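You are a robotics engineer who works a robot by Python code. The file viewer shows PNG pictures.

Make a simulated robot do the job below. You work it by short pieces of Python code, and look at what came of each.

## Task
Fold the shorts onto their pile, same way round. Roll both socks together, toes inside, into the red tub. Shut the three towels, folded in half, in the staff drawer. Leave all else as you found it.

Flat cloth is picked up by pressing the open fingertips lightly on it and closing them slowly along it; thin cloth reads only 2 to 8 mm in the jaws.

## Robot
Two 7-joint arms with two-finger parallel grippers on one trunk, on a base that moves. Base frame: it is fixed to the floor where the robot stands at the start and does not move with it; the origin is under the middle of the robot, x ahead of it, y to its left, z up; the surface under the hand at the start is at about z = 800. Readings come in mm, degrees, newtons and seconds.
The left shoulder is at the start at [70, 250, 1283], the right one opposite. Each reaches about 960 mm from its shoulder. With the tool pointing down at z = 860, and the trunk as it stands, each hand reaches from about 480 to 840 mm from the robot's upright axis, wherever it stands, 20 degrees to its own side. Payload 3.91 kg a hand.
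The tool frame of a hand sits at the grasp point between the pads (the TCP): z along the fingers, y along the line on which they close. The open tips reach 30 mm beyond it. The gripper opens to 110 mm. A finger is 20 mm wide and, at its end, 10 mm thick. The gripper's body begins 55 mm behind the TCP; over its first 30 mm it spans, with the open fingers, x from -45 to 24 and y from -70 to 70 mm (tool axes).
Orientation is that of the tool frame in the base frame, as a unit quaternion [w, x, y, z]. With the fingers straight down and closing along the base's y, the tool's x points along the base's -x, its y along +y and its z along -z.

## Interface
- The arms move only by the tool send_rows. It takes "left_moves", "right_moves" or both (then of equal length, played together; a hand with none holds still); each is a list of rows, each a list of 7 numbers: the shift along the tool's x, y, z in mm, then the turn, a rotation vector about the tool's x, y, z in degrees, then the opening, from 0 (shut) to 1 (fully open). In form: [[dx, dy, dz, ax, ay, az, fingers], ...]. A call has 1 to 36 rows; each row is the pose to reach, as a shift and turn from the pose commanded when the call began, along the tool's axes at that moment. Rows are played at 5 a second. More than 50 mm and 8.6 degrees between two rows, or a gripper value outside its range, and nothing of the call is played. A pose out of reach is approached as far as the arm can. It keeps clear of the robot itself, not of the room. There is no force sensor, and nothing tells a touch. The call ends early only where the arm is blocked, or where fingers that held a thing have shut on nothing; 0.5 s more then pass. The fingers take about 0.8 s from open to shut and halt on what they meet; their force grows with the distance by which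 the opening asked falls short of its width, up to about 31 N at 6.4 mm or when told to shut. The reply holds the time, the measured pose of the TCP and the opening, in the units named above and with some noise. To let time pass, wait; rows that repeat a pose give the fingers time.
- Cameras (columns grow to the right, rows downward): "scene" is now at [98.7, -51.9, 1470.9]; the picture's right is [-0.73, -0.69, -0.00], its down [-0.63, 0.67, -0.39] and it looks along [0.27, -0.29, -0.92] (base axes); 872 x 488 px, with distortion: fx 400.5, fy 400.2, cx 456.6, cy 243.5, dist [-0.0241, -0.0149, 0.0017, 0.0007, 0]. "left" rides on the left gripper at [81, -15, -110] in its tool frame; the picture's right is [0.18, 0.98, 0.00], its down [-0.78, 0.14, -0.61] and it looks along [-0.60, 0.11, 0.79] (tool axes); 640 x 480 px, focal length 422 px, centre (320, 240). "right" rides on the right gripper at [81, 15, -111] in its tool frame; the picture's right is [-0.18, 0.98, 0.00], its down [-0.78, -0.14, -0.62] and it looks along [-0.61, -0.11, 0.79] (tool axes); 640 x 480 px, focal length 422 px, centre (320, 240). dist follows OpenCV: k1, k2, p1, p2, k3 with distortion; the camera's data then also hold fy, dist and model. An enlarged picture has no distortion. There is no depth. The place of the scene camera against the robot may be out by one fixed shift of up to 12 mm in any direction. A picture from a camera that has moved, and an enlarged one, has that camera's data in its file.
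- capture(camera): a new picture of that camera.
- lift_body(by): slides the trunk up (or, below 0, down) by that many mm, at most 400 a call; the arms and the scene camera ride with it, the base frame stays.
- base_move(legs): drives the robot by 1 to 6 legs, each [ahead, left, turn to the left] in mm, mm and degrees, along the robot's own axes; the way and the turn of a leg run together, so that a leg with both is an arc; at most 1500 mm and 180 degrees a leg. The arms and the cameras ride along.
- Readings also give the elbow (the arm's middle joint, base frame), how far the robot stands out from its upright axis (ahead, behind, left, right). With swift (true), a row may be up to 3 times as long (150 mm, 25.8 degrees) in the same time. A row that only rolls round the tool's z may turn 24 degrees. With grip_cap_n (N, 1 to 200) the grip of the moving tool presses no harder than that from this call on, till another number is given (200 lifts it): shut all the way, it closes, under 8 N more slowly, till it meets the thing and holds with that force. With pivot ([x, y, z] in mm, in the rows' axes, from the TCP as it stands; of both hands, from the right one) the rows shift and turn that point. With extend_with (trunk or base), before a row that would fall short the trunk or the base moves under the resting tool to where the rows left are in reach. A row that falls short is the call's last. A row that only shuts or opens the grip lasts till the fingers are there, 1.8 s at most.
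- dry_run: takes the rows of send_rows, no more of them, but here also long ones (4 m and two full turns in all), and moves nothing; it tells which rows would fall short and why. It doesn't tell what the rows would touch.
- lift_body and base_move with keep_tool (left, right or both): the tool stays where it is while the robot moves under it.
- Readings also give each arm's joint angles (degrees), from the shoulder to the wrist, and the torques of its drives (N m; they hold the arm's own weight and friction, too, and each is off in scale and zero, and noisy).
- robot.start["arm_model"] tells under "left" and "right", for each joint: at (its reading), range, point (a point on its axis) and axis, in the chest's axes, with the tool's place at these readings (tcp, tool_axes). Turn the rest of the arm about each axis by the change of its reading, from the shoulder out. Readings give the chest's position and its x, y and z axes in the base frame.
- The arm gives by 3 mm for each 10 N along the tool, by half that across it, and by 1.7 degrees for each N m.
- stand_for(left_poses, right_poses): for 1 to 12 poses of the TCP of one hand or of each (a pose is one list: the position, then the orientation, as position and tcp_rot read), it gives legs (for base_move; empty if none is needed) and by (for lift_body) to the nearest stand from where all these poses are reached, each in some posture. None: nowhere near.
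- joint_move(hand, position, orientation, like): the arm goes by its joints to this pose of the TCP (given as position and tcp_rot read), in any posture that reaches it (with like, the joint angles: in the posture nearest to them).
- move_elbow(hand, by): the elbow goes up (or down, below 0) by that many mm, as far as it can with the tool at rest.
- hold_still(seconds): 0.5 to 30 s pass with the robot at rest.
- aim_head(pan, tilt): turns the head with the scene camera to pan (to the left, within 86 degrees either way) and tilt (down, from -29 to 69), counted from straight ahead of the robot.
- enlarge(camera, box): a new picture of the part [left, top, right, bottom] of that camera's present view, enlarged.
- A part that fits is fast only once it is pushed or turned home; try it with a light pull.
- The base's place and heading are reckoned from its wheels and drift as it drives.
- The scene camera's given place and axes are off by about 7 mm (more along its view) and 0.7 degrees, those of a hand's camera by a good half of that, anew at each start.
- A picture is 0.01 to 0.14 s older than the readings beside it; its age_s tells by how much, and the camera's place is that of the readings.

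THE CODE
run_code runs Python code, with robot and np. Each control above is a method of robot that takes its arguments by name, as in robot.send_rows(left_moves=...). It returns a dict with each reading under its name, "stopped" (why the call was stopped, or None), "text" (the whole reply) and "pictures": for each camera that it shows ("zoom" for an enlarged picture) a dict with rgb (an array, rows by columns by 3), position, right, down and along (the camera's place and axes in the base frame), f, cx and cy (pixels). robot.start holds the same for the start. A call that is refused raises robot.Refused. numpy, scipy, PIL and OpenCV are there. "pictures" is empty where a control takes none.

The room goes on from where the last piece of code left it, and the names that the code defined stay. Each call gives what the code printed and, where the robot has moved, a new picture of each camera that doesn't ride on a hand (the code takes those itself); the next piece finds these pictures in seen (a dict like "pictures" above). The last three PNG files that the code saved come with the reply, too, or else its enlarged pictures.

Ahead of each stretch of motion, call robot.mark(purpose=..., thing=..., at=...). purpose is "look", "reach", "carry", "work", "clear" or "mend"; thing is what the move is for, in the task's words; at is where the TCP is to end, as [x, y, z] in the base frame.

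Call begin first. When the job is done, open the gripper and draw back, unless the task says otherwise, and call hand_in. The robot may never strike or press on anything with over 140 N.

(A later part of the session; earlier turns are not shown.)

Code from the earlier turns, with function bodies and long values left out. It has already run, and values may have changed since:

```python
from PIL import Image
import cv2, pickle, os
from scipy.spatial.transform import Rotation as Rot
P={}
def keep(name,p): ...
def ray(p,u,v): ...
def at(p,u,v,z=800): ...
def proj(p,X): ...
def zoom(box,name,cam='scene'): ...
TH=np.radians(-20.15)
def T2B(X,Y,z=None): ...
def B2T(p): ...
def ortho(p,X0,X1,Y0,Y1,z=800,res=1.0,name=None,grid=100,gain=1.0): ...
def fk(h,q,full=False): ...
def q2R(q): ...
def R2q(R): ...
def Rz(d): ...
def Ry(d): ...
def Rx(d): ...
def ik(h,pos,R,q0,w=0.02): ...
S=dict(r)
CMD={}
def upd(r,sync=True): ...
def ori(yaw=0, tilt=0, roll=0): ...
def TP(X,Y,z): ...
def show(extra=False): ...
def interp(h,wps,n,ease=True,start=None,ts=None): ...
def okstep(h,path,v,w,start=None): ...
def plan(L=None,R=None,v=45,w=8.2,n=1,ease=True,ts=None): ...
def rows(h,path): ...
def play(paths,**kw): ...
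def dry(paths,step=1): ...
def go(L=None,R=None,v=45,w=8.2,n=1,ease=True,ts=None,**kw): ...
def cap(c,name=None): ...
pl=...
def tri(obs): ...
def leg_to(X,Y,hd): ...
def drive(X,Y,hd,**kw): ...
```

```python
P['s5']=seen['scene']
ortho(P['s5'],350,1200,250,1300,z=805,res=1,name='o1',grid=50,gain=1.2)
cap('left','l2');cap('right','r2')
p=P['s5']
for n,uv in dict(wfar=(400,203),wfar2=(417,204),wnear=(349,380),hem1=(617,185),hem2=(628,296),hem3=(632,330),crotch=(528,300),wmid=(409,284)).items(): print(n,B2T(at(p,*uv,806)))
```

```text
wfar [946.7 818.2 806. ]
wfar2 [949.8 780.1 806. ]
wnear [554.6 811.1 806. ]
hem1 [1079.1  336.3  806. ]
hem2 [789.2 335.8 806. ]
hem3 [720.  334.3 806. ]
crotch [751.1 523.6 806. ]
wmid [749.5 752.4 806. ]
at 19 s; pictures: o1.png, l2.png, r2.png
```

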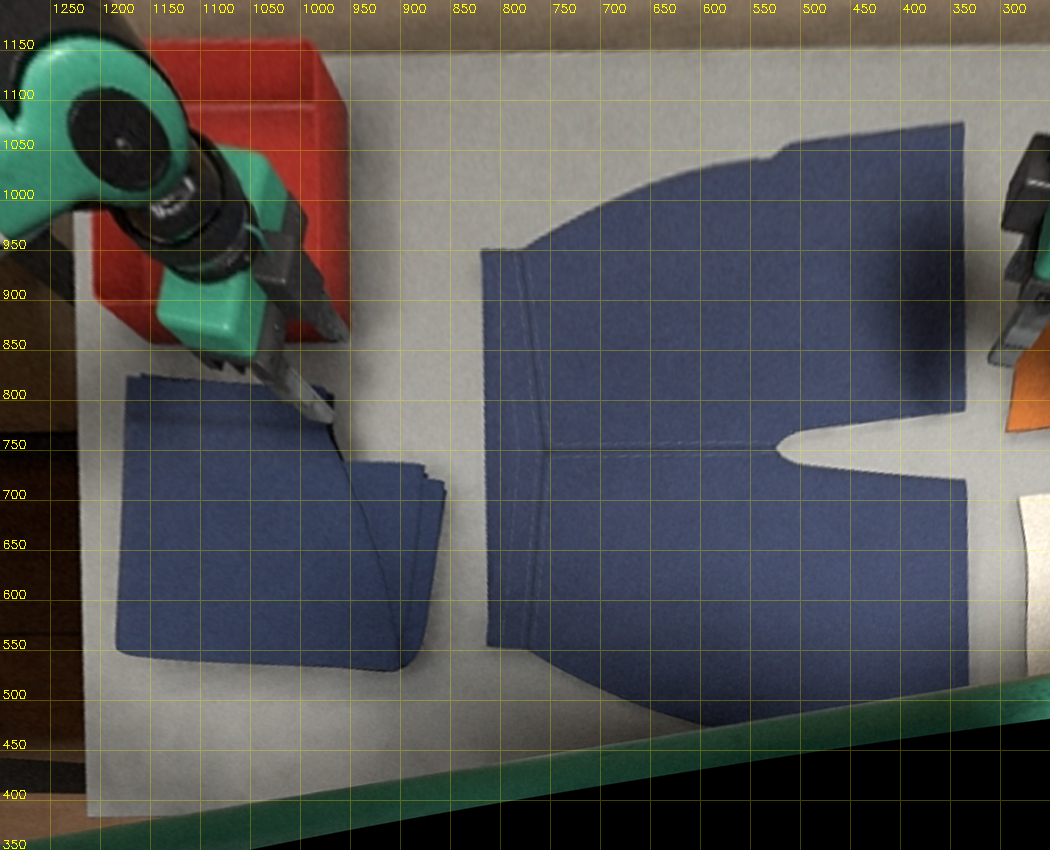

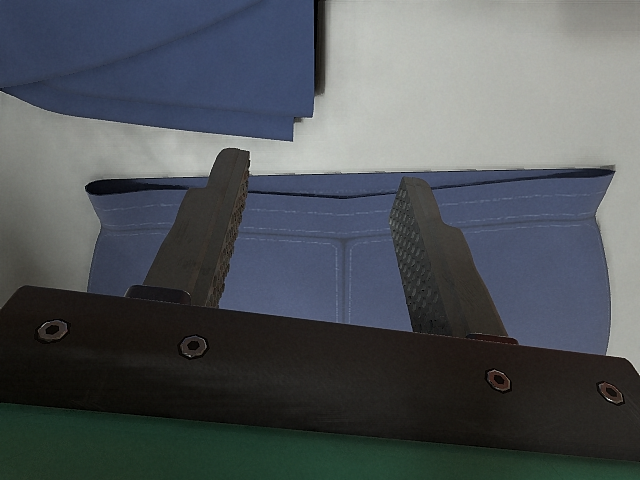

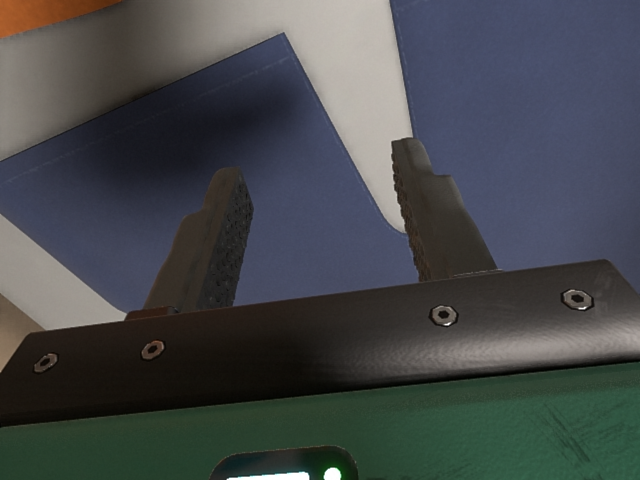

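```python
show(True)
for n,o in dict(wfar=[(P['l2'],615,170),(P['s5'],400,203)],wnear=[(P['l2'],85,187),(P['s5'],349,380)],wmid=[(P['l2'],345,240),(P['s5'],409,284)],hem2=[(P['r2'],284,33),(P['s5'],628,296)],crotch=[(P['r2'],408,234),(P['s5'],528,300)]).items():
    x,e=tri(o); print(n,B2T(x),e,[B2T(at(*a,806)) for a in o])
for h,X,Y in(('left',925,790),('right',1045,365)):
    for z in(900,828):
        pl=plan(**{h[0].upper():[(TP(X,Y,z),ori(-90 if h=='left' else 90),0.5)]}); dry(pl)
```

```text
left T [730.9 891.3 980.2] yaw,tilt,roll [-101.     0.2    0.1] gap 54.0 q [75.3, 51.1, -89.0, 113.0, 77.3, -83.8, -47.7] elb [ 492.1 1175.4 1215. ] tau [26.36, 2.37, 12.1, 2.38, 0.02, 0.0, -0.07]
right T [765.  360.3 981.3] yaw,tilt,roll [78.7 -0.2 -0.3] gap 54.7 q [35.6, 54.6, -42.1, 121.6, 64.7, -103.7, -18.5] elb [ 565.5   55.1 1093.9] tau [14.59, 10.43, 8.06, 3.66, 0.03, -0.04, 0.02]
base T [254.  578.6] hd 9.4 chest z 1281.8 out [580.0, 290.0, 620.0, 660.0] t 19.1 stopped None
wfar [945.9 816.9 811.4] [2.8, 2.8] [array([953.6, 812.8, 806. ]), array([946.7, 818.2, 806. ])]
wnear [551.6 808.8 815.7] [1.0, 1.0] [array([544.5, 803.7, 806. ]), array([554.6, 811.1, 806. ])]
wmid [748.5 751.3 809.7] [0.9, 0.9] [array([749.5, 747.8, 806. ]), array([749.5, 752.4, 806. ])]
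hem2 [783.5 333.6 807.5] [5.4, 5.4] [array([779.4, 330.5, 806. ]), array([789.2, 335.8, 806. ])]
crotch [750.6 520.8 798. ] [4.7, 4.7] [array([746.5, 511. , 806. ]), array([751.1, 523.6, 806. ])]
7 rows: every row is in reach
8 rows: every row is in reach
9 rows: every row is in reach
10 rows: every row is in reach
at 19 s; pictures: scene
```

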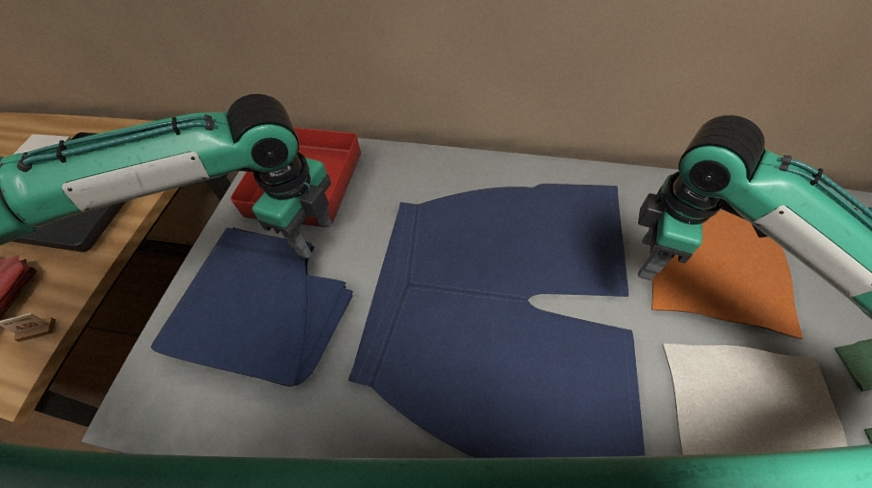

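```python
robot.mark(purpose="reach", thing="shorts", at=list(TP(1035,364,828)))
go(L=[(TP(880,800,915),None,None),(TP(912,788,862),ori(-90),0.47)],R=[(TP(990,364,920),None,None),(TP(1035,364,862),ori(90),0.47)],ts=[.7,1])
show(True)
cap('left','l3');cap('right','r3')
```

```text
left T [911.6 787.8 861.5] yaw,tilt,roll [-90.1  -0.    0. ] gap 51.1 q [69.3, 19.1, -89.6, 67.1, 74.0, -76.5, -49.4] elb [ 622.4 1007.1 1146.1] tau [35.34, 0.19, 11.02, 3.22, 0.01, 0.0, -0.06]
right T [1035.4  364.7  862.1] yaw,tilt,roll [89.9  0.2  0.1] gap 51.5 q [55.3, 28.3, -51.8, 54.1, 54.6, -86.7, -64.4] elb [ 690.6  219.3 1087.1] tau [27.16, 4.43, 6.44, 4.99, 0.01, -0.1, 0.06]
base T [254.1 578.5] hd 9.4 chest z 1281.6 out [800.0, 290.0, 430.0, 510.0] t 22.5 stopped None
at 22 s; pictures: scene, l3.png, r3.png
```

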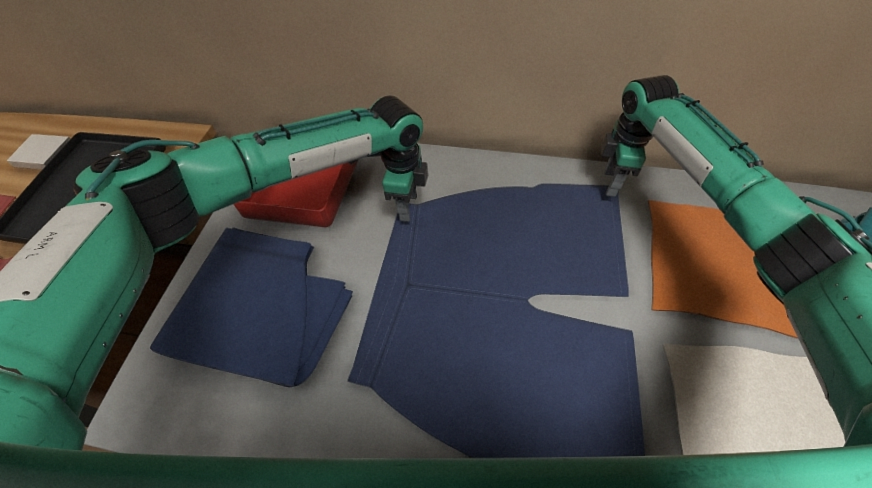

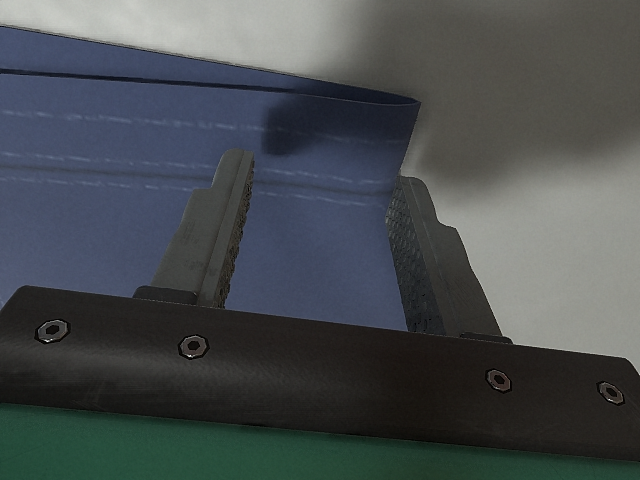

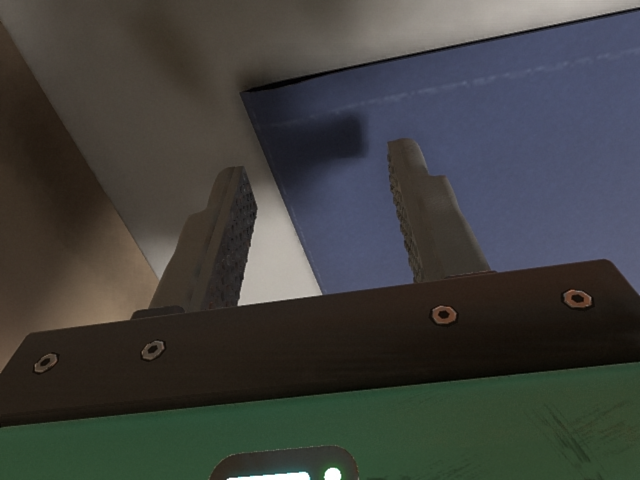

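```python
def tips(pos,R,gap):
    out=[]
    for s in(-1,1):
        out.append(np.array([pos+R@np.array([x,s*y,30]) for x,y in[(-10,gap/2),(10,gap/2),(10,gap/2+10),(-10,gap/2+10)]]))
    return out
def overlay(p,polys,name,col=(255,0,0),gain=1.0):
    im=np.clip(p['rgb']*float(gain),0,255).astype(np.uint8).copy()
    for q in polys: cv2.polylines(im,[proj(p,q).round().astype(np.int32)],True,col,1)
    Image.fromarray(im).save(name+'.png')
for n,o in dict(wfar=[(P['l2'],615,170),(P['l3'],421,102)]).items():
    x,e=tri(o); print(n,B2T(x),e,[B2T(at(*a,806)) for a in o])
print([B2T(at(P['l3'],*uv,806)) for uv in[(421,102),(402,170),(387,215),(0,72),(0,26)]])
print([B2T(at(P['r3'],*uv,805)) for uv in[(240,92),(322,293),(638,10)]])
for h,k in(('left','l3'),('right','r3')):
    pos=np.array(S[h+'_position']);R=q2R(S[h+'_tcp_rot']);g=S[h+'_finger_gap']
    p2=pos.copy();p2[2]=834
    overlay(P[k],tips(pos,R,g)+tips(p2,R,g),k+'o',gain=1.4)
```

```text
wfar [942.8 820.1 819.7] [0.4, 0.4] [array([953.6, 812.8, 806. ]), array([946.7, 815.4, 806. ])]
[array([946.7, 815.4, 806. ]), array([948.2, 784.6, 806. ]), array([948.3, 759.9, 806. ]), array([784.1, 798. , 806. ]), array([788.7, 815.1, 806. ])]
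[array([1062.9,  334.4,  805. ]), array([1050.9,  450.5,  805. ]), array([915.9, 332. , 805. ])]
at 22 s; pictures: l3o.png, r3o.png
```

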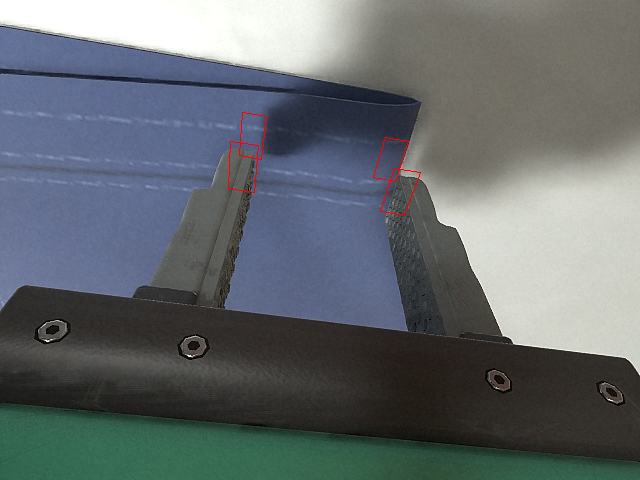

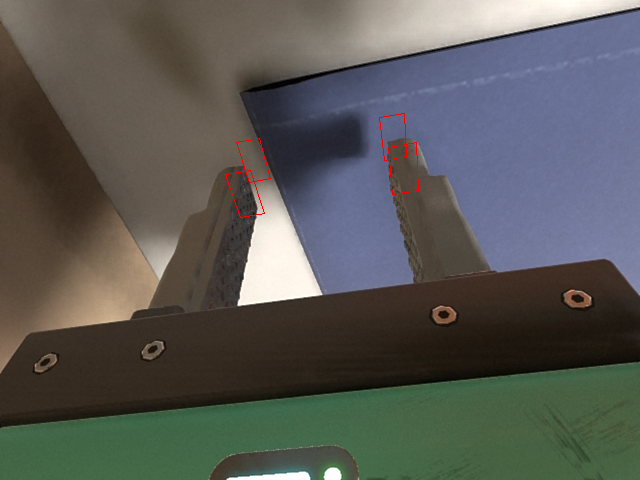

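```python
OFF={'left':(0,6),'right':(-4,-5.5)}
def cap(c,name=None,gain=1.0):
    p=dict(robot.capture(camera=c)['pictures'][c])
    if c in OFF: p['cx']+=OFF[c][0]; p['cy']+=OFF[c][1]
    P[name or c]=p
    if name: Image.fromarray(np.clip(p['rgb']*float(gain),0,255).astype(np.uint8)).save(name+'.png')
    return p
def jac(h,q):
    q=np.array(q,float);p0,R0=fk(h,q);J=np.zeros((6,7))
    for i in range(7):
        d=q.copy();d[i]+=.1;p,R=fk(h,d)
        J[:3,i]=(p-p0)/1000/np.radians(.1);J[3:,i]=Rot.from_matrix(R@R0.T).as_rotvec()/np.radians(.1)
    return J
def force(h,tau0):
    J=jac(h,S[h+'_joint angles'])[:3]; dt=np.array(S[h+'_joint torques'])-tau0
    w=np.array([1,1,2,2,8,8,8.])
    return -np.linalg.lstsq(J.T*w[:,None],dt*w,rcond=None)[0]
def taus(): return {h:np.array(S[h+'_joint torques']) for h in('left','right')}
go(L=[(TP(911,788,840),None,None)],R=[(TP(1022,362,840),None,None)],v=12)
t0=taus(); print(t0)
zc={'left':840,'right':840}; done=set()
for i in range(7):
    for h in zc:
        if h not in done: zc[h]-=2
    go(L=[(TP(911,788,zc['left']),None,None)],R=[(TP(1022,362,zc['right']),None,None)])
    for h in zc:
        F=force(h,t0[h]); print(h,zc[h],S[h+'_position'][2],F,np.array(S[h+'_joint torques'])-t0[h])
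        if F[2]>6: done.add(h)
    if len(done)==2: break
cap('left','l4',1.4);cap('right','r4',1.4)
```

```text
{'left': array([34.6, -0.2, 10.8,  3.2, -0.1,  0.1, -0.1]), 'right': array([25.5,  5.5,  6.8,  5.2,  0. , -0. ,  0.1])}
left 838 837.9 [ 0.8 -0.2 -0.8] [ 0.4  0.3 -0.1  0.5  0.1 -0.1  0.1]
right 838 838.5 [-0.4 -0.1  1. ] [ 0.1 -0.7 -0.4 -0.4 -0.   0.1 -0.1]
left 836 836.7 [0.5 0.4 1.3] [-0.4 -0.4 -0.7  0.   0.1 -0.   0. ]
right 836 836.7 [-0.3  0.   1.2] [ 0.1 -0.7 -0.5 -0.5 -0.   0.   0. ]
left 834 835.8 [-0.4  0.3  6.2] [-3.3  0.1 -1.8 -1.2  0.1  0.1  0. ]
right 834 834.6 [-0.3 -0.1  0.4] [ 0.9 -0.8 -0.4 -0.4  0.   0.  -0.1]
left 834 835.8 [-0.8  0.3  6.4] [-3.   0.2 -2.  -0.9 -0.   0.1  0. ]
right 832 832.9 [-0.2 -0.2  0.7] [ 0.3 -0.8 -0.4 -0.2  0.   0.  -0.1]
left 834 835.8 [-0.6  0.4  6.3] [-3.1  0.3 -2.  -0.7 -0.   0.1  0. ]
right 830 830.7 [ 0.  -0.1  0.8] [ 0.1 -0.6 -0.6 -0.1 -0.  -0.  -0.1]
left 834 835.9 [-0.8  0.4  6.4] [-3.2 -0.  -1.9 -1.  -0.   0.1  0. ]
right 828 829.7 [-0.9 -0.8  4.1] [-1.3 -1.6 -1.3 -0.8  0.1  0.2 -0.1]
left 834 835.9 [-0.4  0.3  6.4] [-3.5 -0.  -2.  -0.9  0.   0.1  0. ]
right 826 829.5 [-1.7 -1.5  7.1] [-2.9 -2.3 -2.  -1.   0.1  0.4 -0.1]
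at 27 s; pictures: scene, l4.png, r4.png
```

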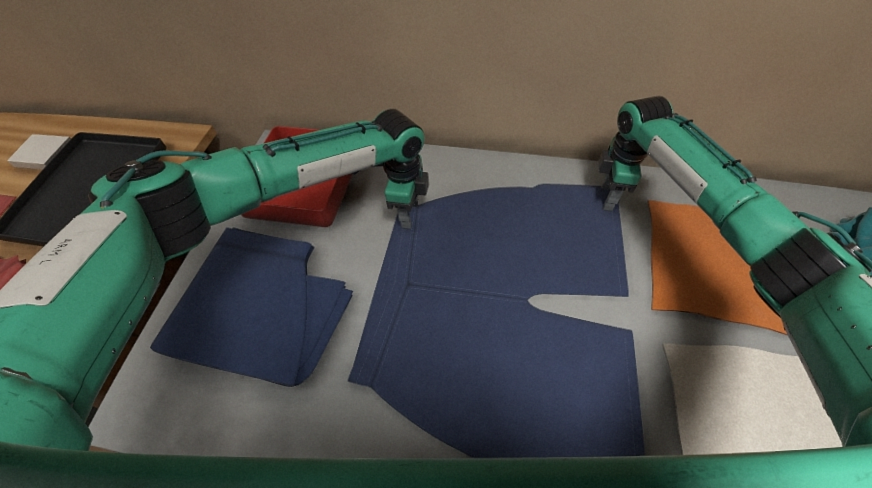

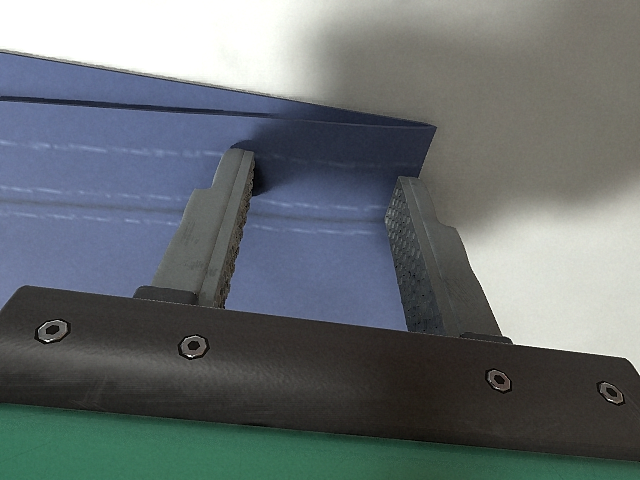

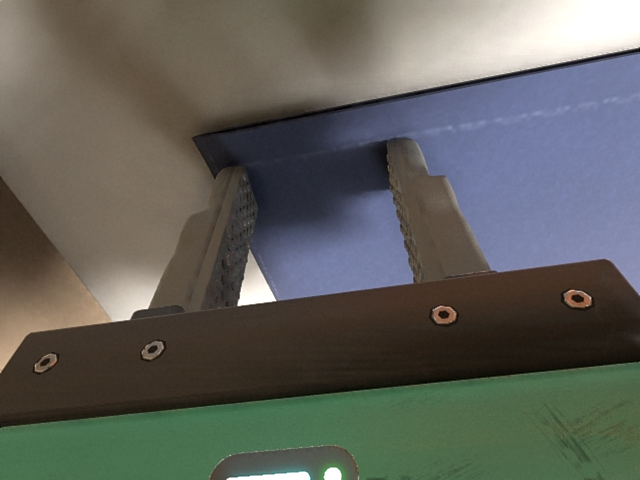

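```python
robot.mark(purpose="work", thing="shorts", at=list(TP(1002,362,827)))
go(L=[(TP(891,788,834.5),None,0)],R=[(TP(1002,362,827),None,0)],n=10,ease=False)
show(True)
for h in zc: print(force(h,t0[h]))
cap('left','l5',1.4);cap('right','r5',1.4)
```

```text
left T [891.3 786.8 836.6] yaw,tilt,roll [-90.2   0.1   0.2] gap 6.8 q [67.3, 20.4, -91.1, 69.7, 72.5, -74.1, -47.3] elb [ 613.2 1014.1 1134.1] tau [30.3, 1.52, 8.59, 2.88, 0.0, -0.43, -0.03]
right T [1002.6  363.6  829.7] yaw,tilt,roll [90.2  0.1 -0.1] gap 9.4 q [49.9, 30.8, -51.6, 60.5, 53.8, -84.9, -61.5] elb [ 667.8  200.4 1065.1] tau [21.38, 6.36, 5.78, 3.76, -0.04, -0.3, 0.0]
base T [254.1 578.5] hd 9.4 chest z 1281.9 out [760.0, 290.0, 440.0, 530.0] t 29.3 stopped None
[ 2.1 -1.9  4.8]
[1.2 0.9 4.8]
at 29 s; pictures: scene, l5.png, r5.png
```

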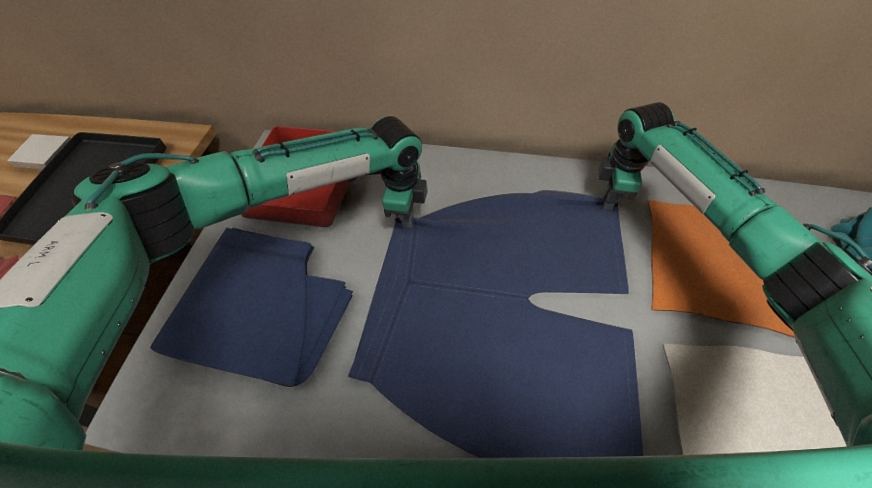

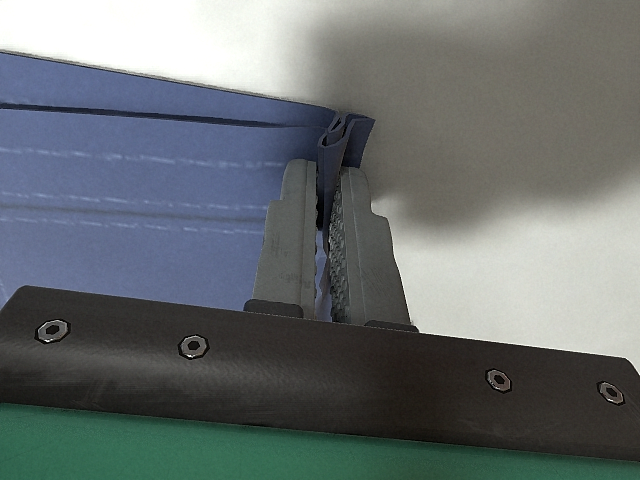

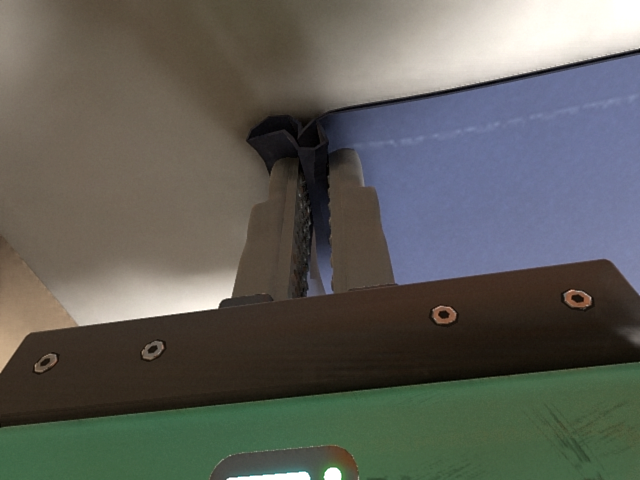

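```python
def lean(R,a,d=0):
    A=Rz(np.degrees(TH)+d); return A@Ry(-a)@A.T@R
def W(X,Y,z,R,g=None):  # waypoint by the fingertips' centre
    return (TP(X,Y,z)-30*R[:,2],R,g)
def tipT(h): return B2T(np.array(S[h+'_position'])+30*q2R(S[h+'_tcp_rot'])[:,2])
RL,RR=ori(-90),ori(90)
robot.mark(purpose="work", thing="shorts", at=list(TP(890,362,1000)))
go(L=[W(878,787,845,lean(RL,5)),W(830,786,900,lean(RL,20))],R=[W(980,363,865,lean(RR,5)),W(890,364,975,lean(RR,20))],v=28)
show()
cap('scene','s6')
if S['left_finger_gap']>2 and S['right_finger_gap']>2:
    b=B2T(S['robot x, y, heading'][:2]); drive(b[0]-170,b[1],S['robot x, y, heading'][2]-np.degrees(TH)); show()
print(tipT('left'),tipT('right'))
```

```text
left T [819.7 786.4 927.7] yaw,tilt,roll [-90.3  -0.1  19.8] gap 6.1 q [70.6, 35.2, -92.1, 105.1, 52.6, -72.9, -23.6] elb [ 565.5 1101.2 1169.9] tau 
right T [ 879.3  364.7 1004. ] yaw,tilt,roll [ 90.   -0.1 -19.9] gap 3.6 q [43.4, 52.0, -46.0, 113.4, 49.8, -92.4, -35.6] elb [ 597.7   72.2 1104.9] tau 
base T [254.1 578.5] hd 9.4 chest z 1282.3 out [620.0, 290.0, 530.0, 640.0] t 32.4 stopped None
left T [647.6 786.5 928.1] yaw,tilt,roll [-90.2  -0.1  19.7] gap 6.1 q [70.7, 35.2, -92.1, 105.1, 52.6, -72.9, -23.7] elb [ 393.  1100.6 1170.1] tau 
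right T [ 707.4  365.  1003.6] yaw,tilt,roll [ 90.   -0.1 -19.9] gap 3.6 q [43.4, 51.9, -46.0, 113.3, 49.8, -92.4, -35.6] elb [ 424.9   72.8 1104.9] tau 
base T [ 85.4 581.3] hd 9.3 chest z 1282.4 out [630.0, 290.0, 530.0, 640.0] t 35.1 stopped None
[657.7 786.5 899.9] [717.7 365.  975.4]
at 35 s; pictures: scene, s6.png
```

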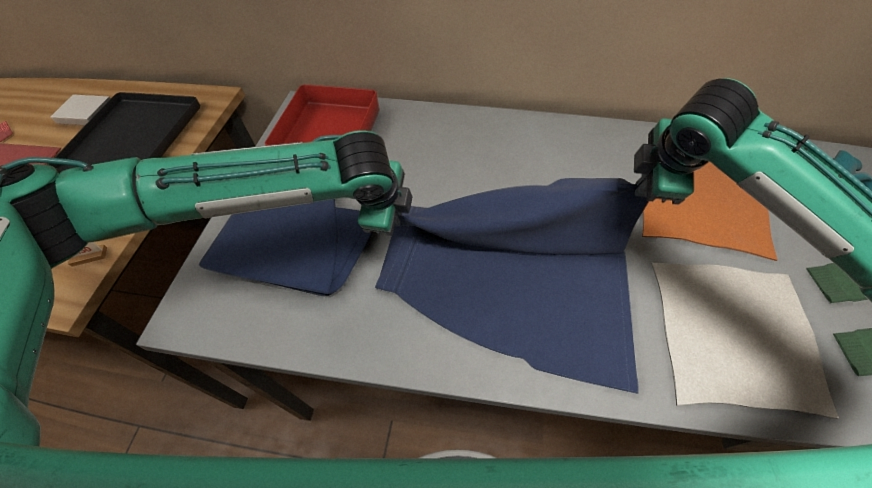

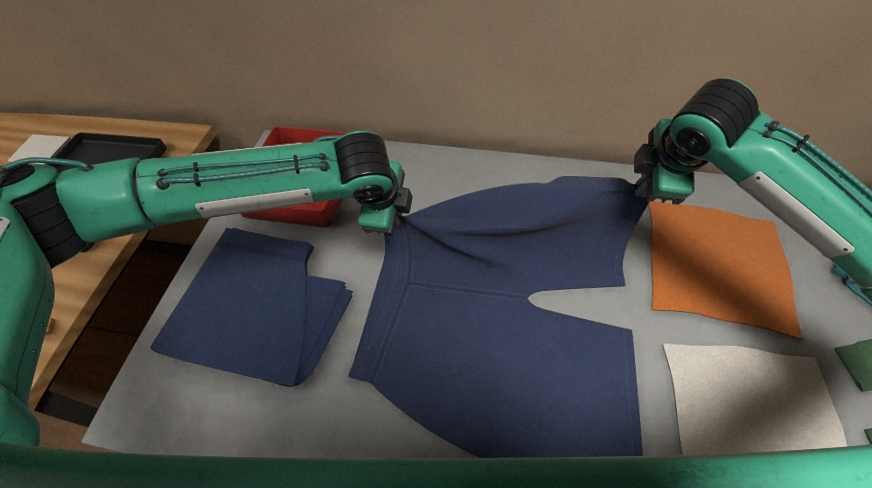

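```python
P['s7']=seen['scene']
zoom([350,140,690,330],'z1')
cap('left','l6',1.4);cap('right','r6',1.4)
```

```text
at 36 s; pictures: z1.png, l6.png, r6.png
```

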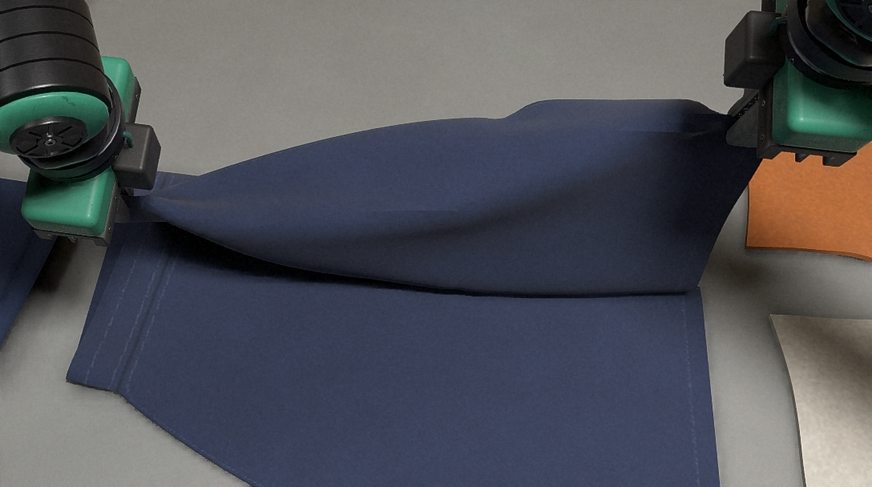

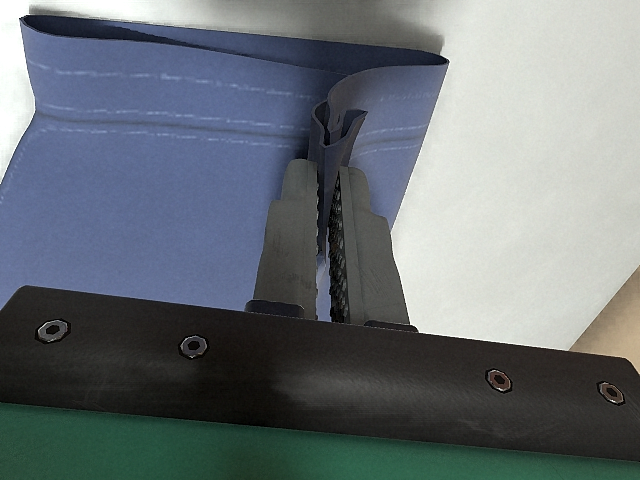

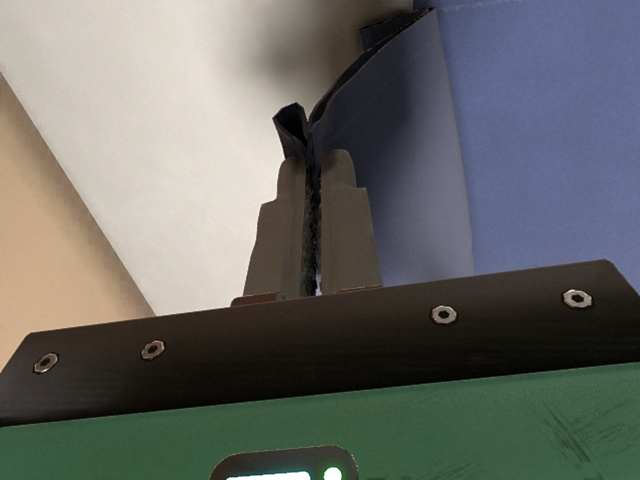

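```python
p=P['s7']
for n,uv in dict(wnear=(375,289),wnear2=(394,293),hemnear=(637,393),tabFL=(137,346),tabF=(600,408)).items(): print(n,B2T(at(p,*uv,805)))
print([B2T(at(P['l6'],*uv,810)) for uv in[(22,18),(37,112),(448,60)]])
ortho(P['s7'],350,1200,250,1300,z=805,res=1,name='o1',grid=50,gain=1.2)
pl=plan(L=[W(630,786,865,lean(RL,35)),W(606,786,824,lean(RL,45))],R=[W(590,364,905,lean(RR,35)),W(497,362,820,lean(RR,45))],v=28); dry(pl)
```

```text
wnear [557.5 814.6 805. ]
wnear2 [554.9 776.4 805. ]
hemnear [437.  334.8 805. ]
tabFL [ 376.2 1209.6  805. ]
tabF [403.7 396.6 805. ]
[array([553.8, 813.9, 810. ]), array([551.1, 774.5, 810. ]), array([764.6, 814.5, 810. ])]
13 rows: every row is in reach
at 36 s; pictures: scene, o1.png
```

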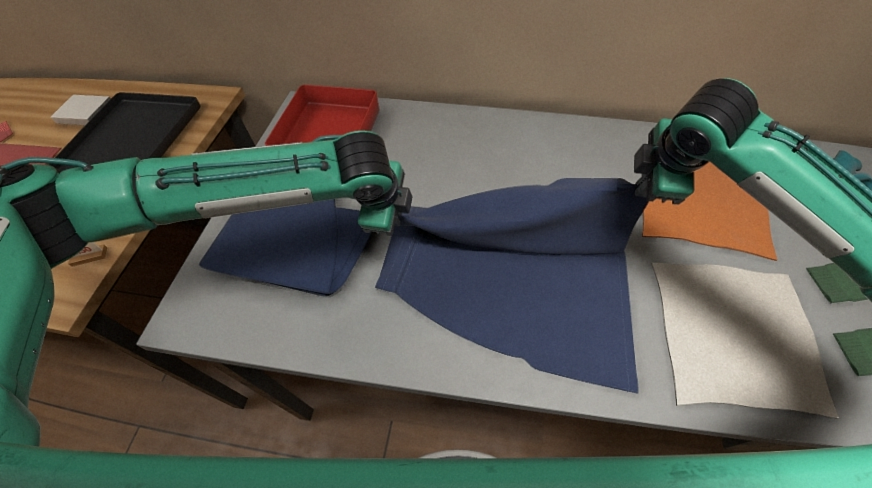

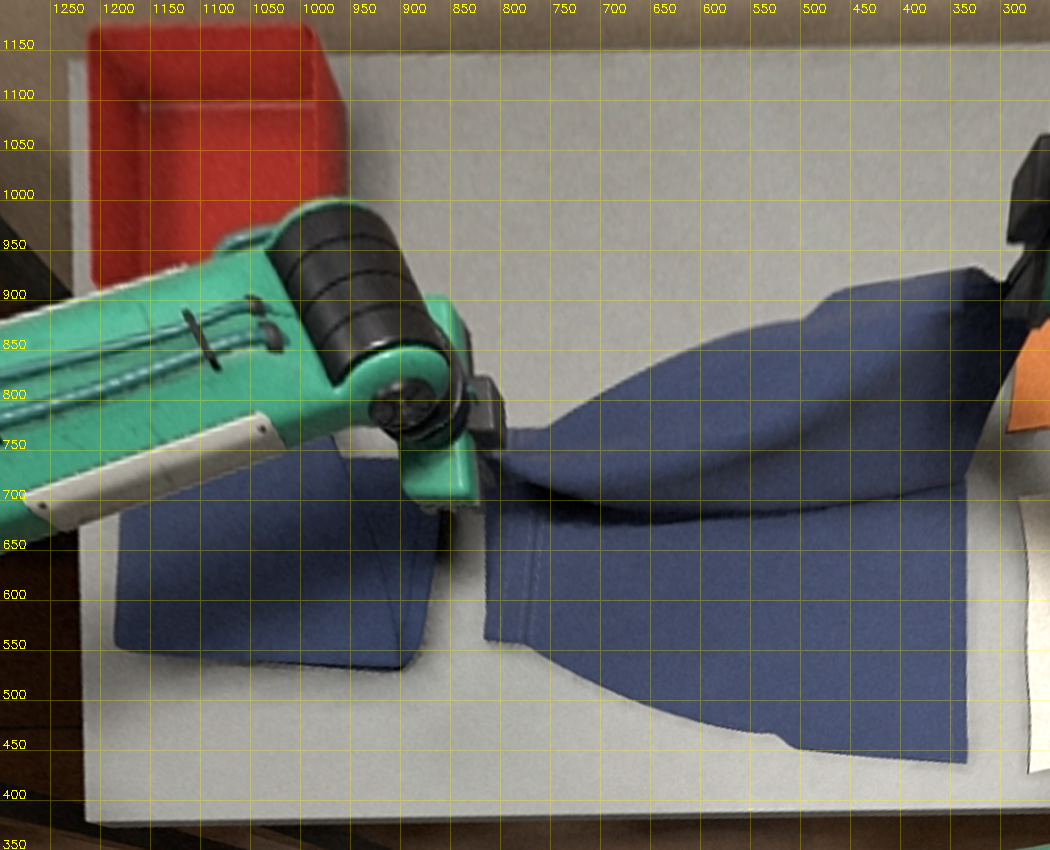

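```python
robot.mark(purpose="work", thing="shorts", at=list(TP(470,362,843)))
go(L=[W(630,786,865,lean(RL,35)),W(607,786,822,lean(RL,42))],R=[W(585,364,900,lean(RR,35)),W(490,362,818,lean(RR,42))],v=30,ts=[.55,1])
show()
zoom([350,200,690,430],'z1')
cap('left','l6',1.4);cap('right','r6',1.4)
```

```text
left T [586.4 785.7 844.5] yaw,tilt,roll [-90.3  -0.2  42.1] gap 6.1 q [55.3, 39.6, -98.6, 113.3, 7.7, -66.5, -2.7] elb [ 332.6 1117.  1097.9] tau 
right T [469.2 361.5 840.7] yaw,tilt,roll [ 90.4   0.3 -42. ] gap 3.6 q [1.0, 61.0, -61.2, 134.7, -16.7, -73.5, -0.9] elb [ 259.5   10.1 1073. ] tau 
base T [ 85.5 581.2] hd 9.3 chest z 1282.5 out [560.0, 290.0, 560.0, 670.0] t 38.8 stopped None
at 39 s; pictures: scene, z1.png, l6.png, r6.png
```

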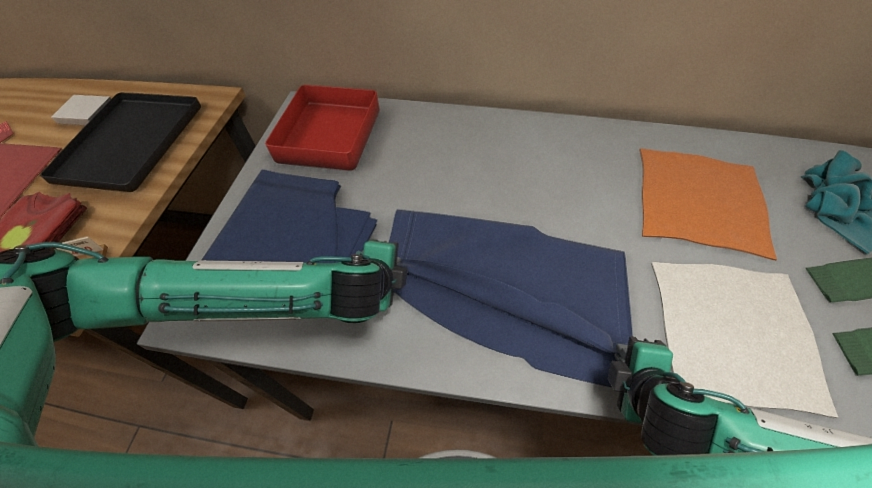

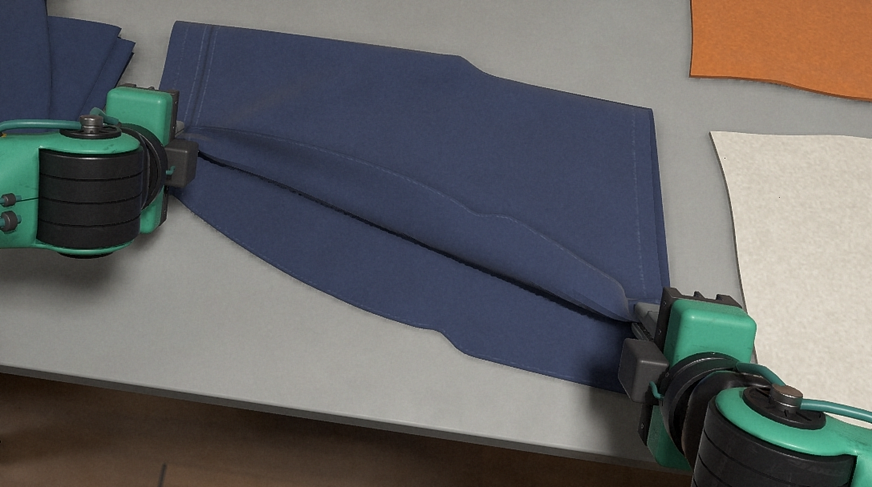

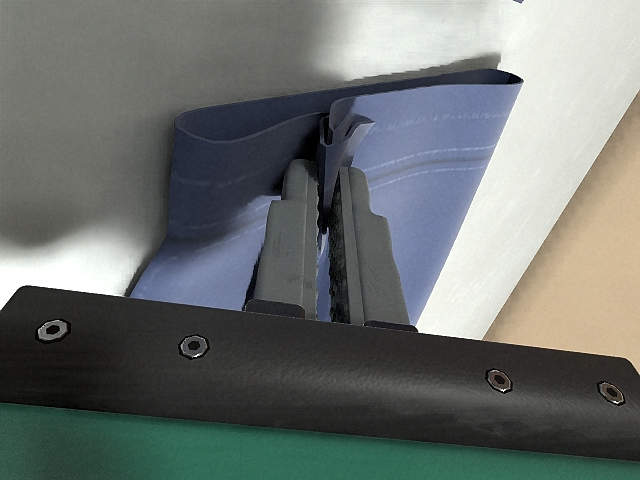

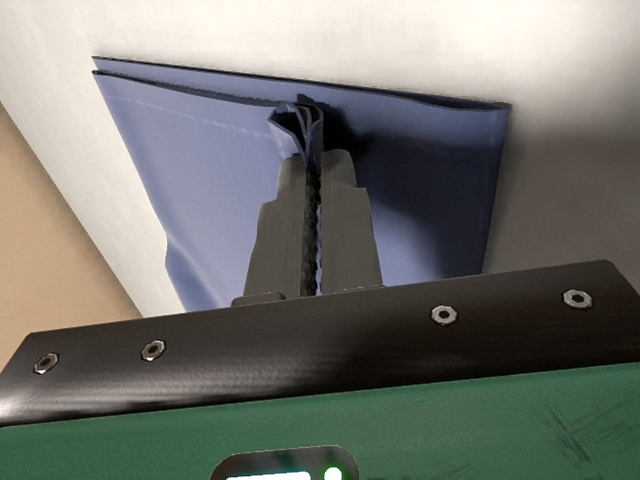

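```python
robot.mark(purpose="clear", thing="shorts", at=list(TP(400,362,900)))
pl=plan(L=[W(607,786,824,lean(RL,22),.3),W(590,785,819,lean(RL,-2),.33),W(530,785,820,lean(RL,-8),.33),W(515,788,875,RL,.4)],
        R=[W(490,362,819,lean(RR,22),.3),W(472,364,814,lean(RR,-2),.33),W(410,366,815,lean(RR,-8),.33),W(400,362,875,RR,.4)],v=18,w=7,ts=[.22,.48,.78,1],ease=False)
d=dry(pl)
if 'every row' in d['text']: play(pl)
show()
zoom([350,200,690,430],'z1')
cap('left','l6',1.4);cap('right','r6',1.4)
```

```text
22 rows: every row is in reach
left T [514.8 788.6 904.7] yaw,tilt,roll [-90.   -0.1   0.2] gap 45.0 q [68.0, 39.7, -94.7, 115.9, 66.0, -80.9, -20.3] elb [ 366.7 1122.8 1162. ] tau 
right T [399.9 361.1 903.9] yaw,tilt,roll [90.   0.2  0. ] gap 42.8 q [14.7, 65.4, -53.9, 143.8, 46.2, -89.5, -12.1] elb [ 304.9    2.  1110.9] tau 
base T [ 85.5 581.2] hd 9.3 chest z 1283.4 out [520.0, 290.0, 560.0, 680.0] t 44.8 stopped None
at 45 s; pictures: scene, z1.png, l6.png, r6.png
```

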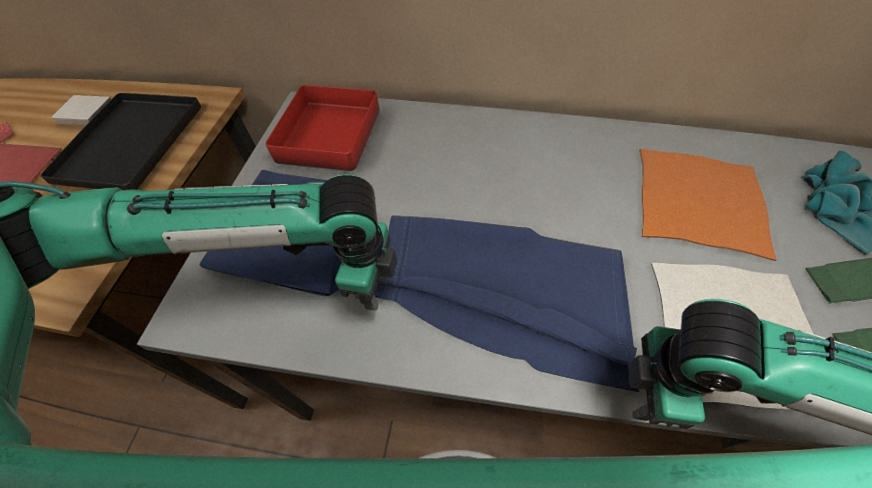

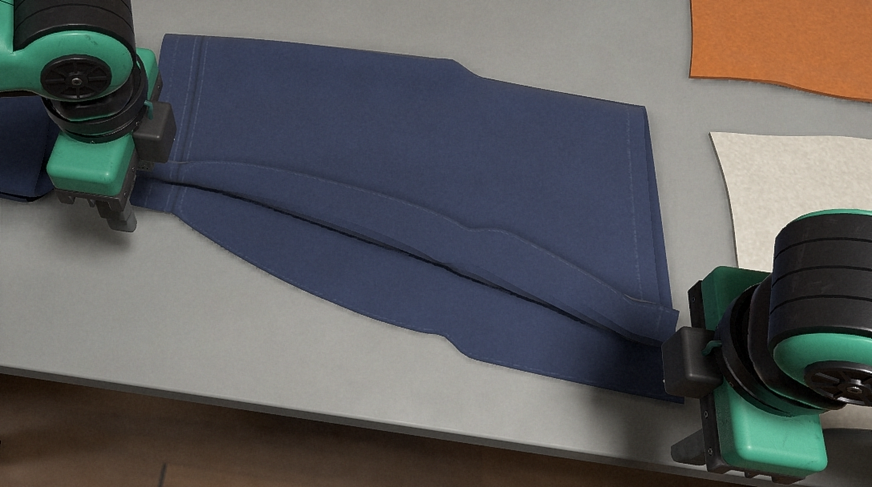

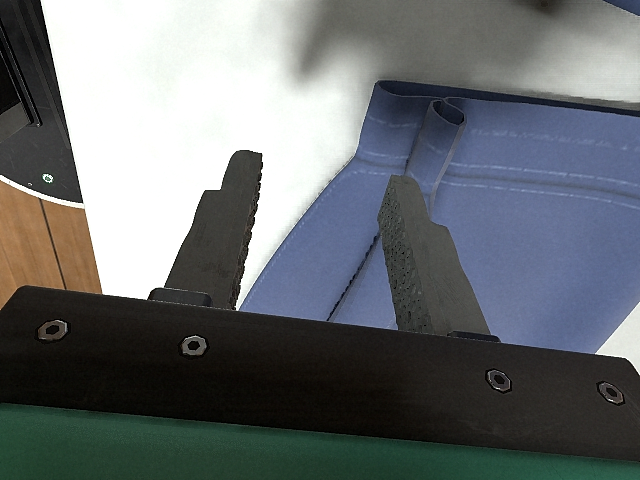

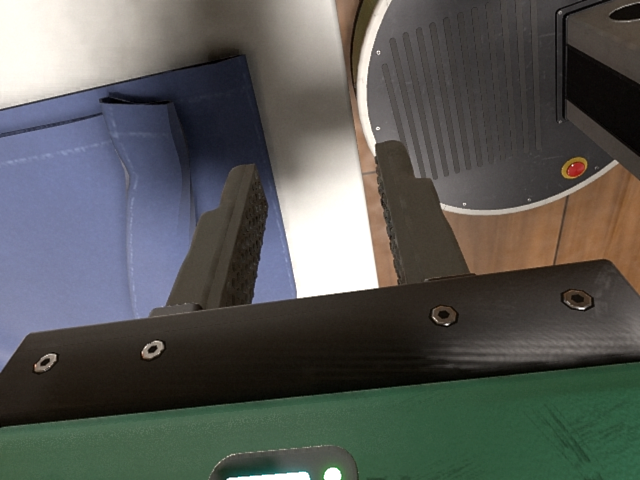

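```python
ortho(P['z1'],380,800,280,860,z=809,res=.6,name='o1',grid=50,gain=1.8)
ortho(P['r6'],380,650,280,600,z=806,res=.4,name='o2',grid=50,gain=1.3)
```

```text
at 45 s; pictures: o1.png, o2.png
```

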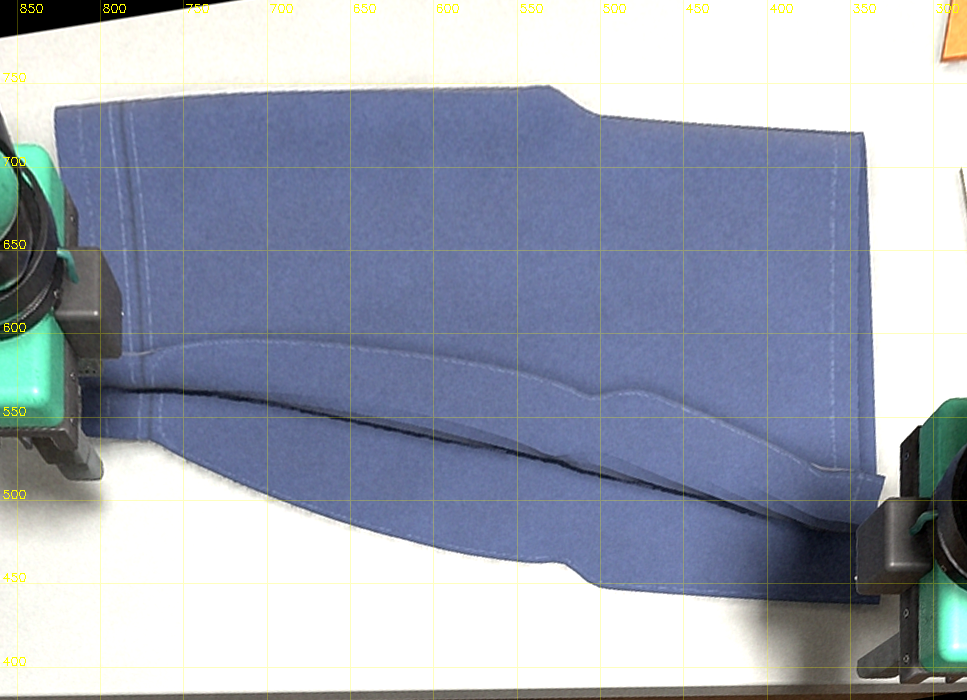

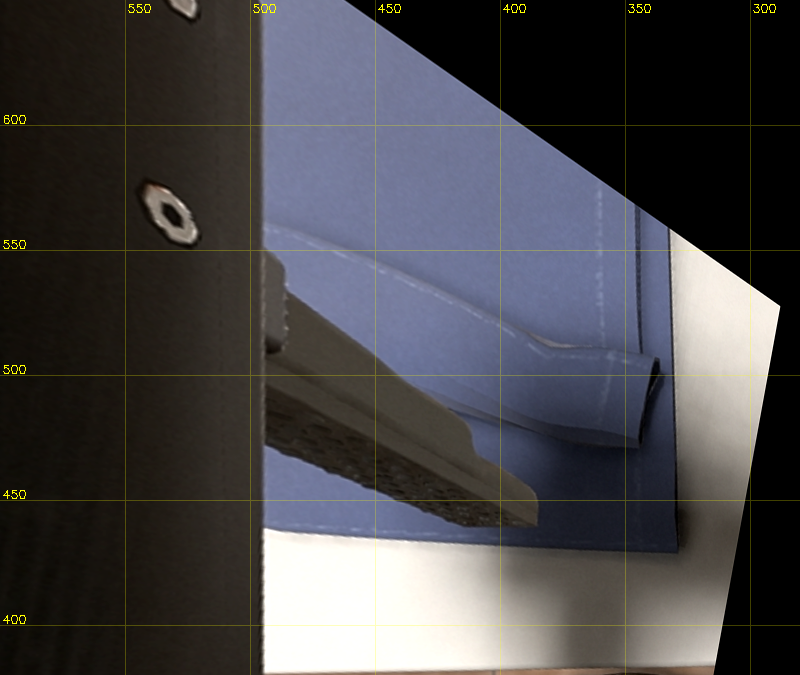

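```python
def touch(hs,F,step=2.0,nmax=8,t0=None,verbose=True):
    """lower hands hs in small steps till each presses with about F[h] newtons"""
    t0=t0 or taus(); done=set()
    for i in range(nmax):
        act=[h for h in hs if h not in done]
        go(**{h[0].upper():[(CMD[h][0]-[0,0,step],None,None)] for h in act})
        for h in act:
            f=force(h,t0[h]); dz=S[h+'_position'][2]-CMD[h][0][2]
            if verbose: print(h,round(CMD[h][0][2],1),S[h+'_position'][2],f)
            if f[2]>F[h]: done.add(h)
        if len(done)==len(hs): break
    return t0
robot.mark(purpose="mend", thing="shorts", at=list(TP(520,425,836)))
pl=plan(L=[W(680,470,875,ori(-90),0.05),W(690,420,850,ori(-90),0),W(690,420,814,ori(-90),0)],R=[W(505,420,865,ori(-10),.95),W(520,425,845,ori(-21),1),W(520,425,812,ori(-21),1)],ts=[.68,.82,1])
d=dry(pl)
if 'every row' in d['text']:
    play(pl); show(True)
    t0=touch(['left','right'],{'left':10,'right':4})
cap('right','r6',1.4)
```

```text
24 rows: left hand would fall short: row 18, 19, 20, 21, 22, 23, 24 (row 18: joint 2 at its end (1 is at the shoulder); short by 6.0 mm and 0.0 degrees; the last pose is in reach with the trunk moved by -200.0 mm; with extend_with the robot looks for a place from which the rows are in reach)
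at 45 s; pictures: scene, r6.png
```

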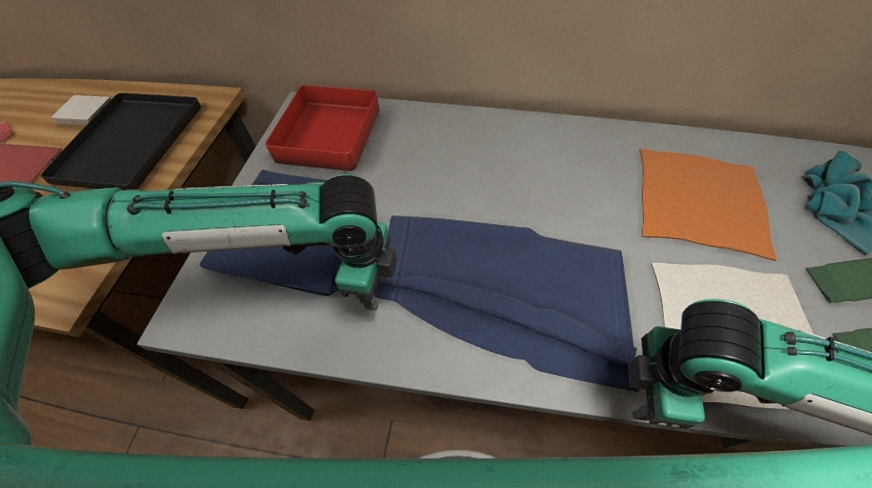

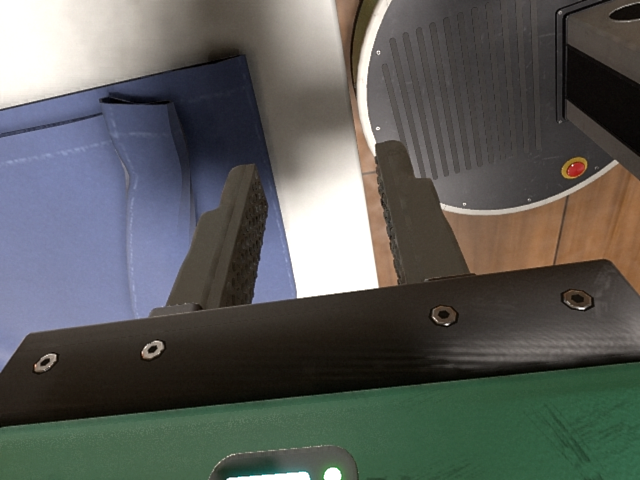

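```python
RH=lean(ori(-90),22,-90)
pl=plan(L=[W(675,480,875,RH,0.05),W(685,425,850,RH,0),W(685,425,818,RH,0)],R=[W(505,420,865,ori(-10),.95),W(520,425,845,ori(-21),1),W(520,425,812,ori(-21),1)],ts=[.68,.82,1])
d=dry(pl)
if 'every row' in d['text']:
    play(pl); show(True)
    t0=touch(['left','right'],{'left':10,'right':4})
cap('right','r6',1.4)
```

```text
24 rows: every row is in reach
left T [685.5 436.2 845. ] yaw,tilt,roll [-90.3  22.2   0.2] gap 0.0 q [60.9, -10.8, -86.1, 52.9, 75.0, -62.2, -38.8] elb [ 464.1  799.6 1094.9] tau [31.36, -7.85, 9.12, 6.74, 0.16, 0.34, -0.05]
right T [519.7 424.3 840.8] yaw,tilt,roll [-20.7  -0.1  -0. ] gap 109.8 q [14.8, 40.8, -42.3, 120.4, 40.3, -99.5, 81.2] elb [324.4 111.7 986.1] tau [10.91, 7.63, 5.87, 6.74, -0.02, 0.04, 0.02]
base T [ 85.5 581.2] hd 9.3 chest z 1283.0 out [640.0, 290.0, 320.0, 590.0] t 49.9 stopped None
left 843.8 843.6 [ 0.2 -0.3 -0.6]
right 840.0 839.3 [0.4 0.5 0. ]
left 841.8 841.4 [-0.   0.4  0.4]
right 838.0 837.5 [-0.1  0.4  1.5]
left 839.8 839.6 [-0.1  0.6  1.1]
right 836.0 836.1 [0.6 0.2 1.1]
left 837.8 838.1 [0.2 0.4 2.6]
right 834.0 835.1 [ 0.8 -0.4  4.6]
left 835.8 837.4 [0.3 0.4 6.4]
left 833.8 837.1 [-0.8  2.3 12.4]
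at 53 s; pictures: scene, r6.png
```

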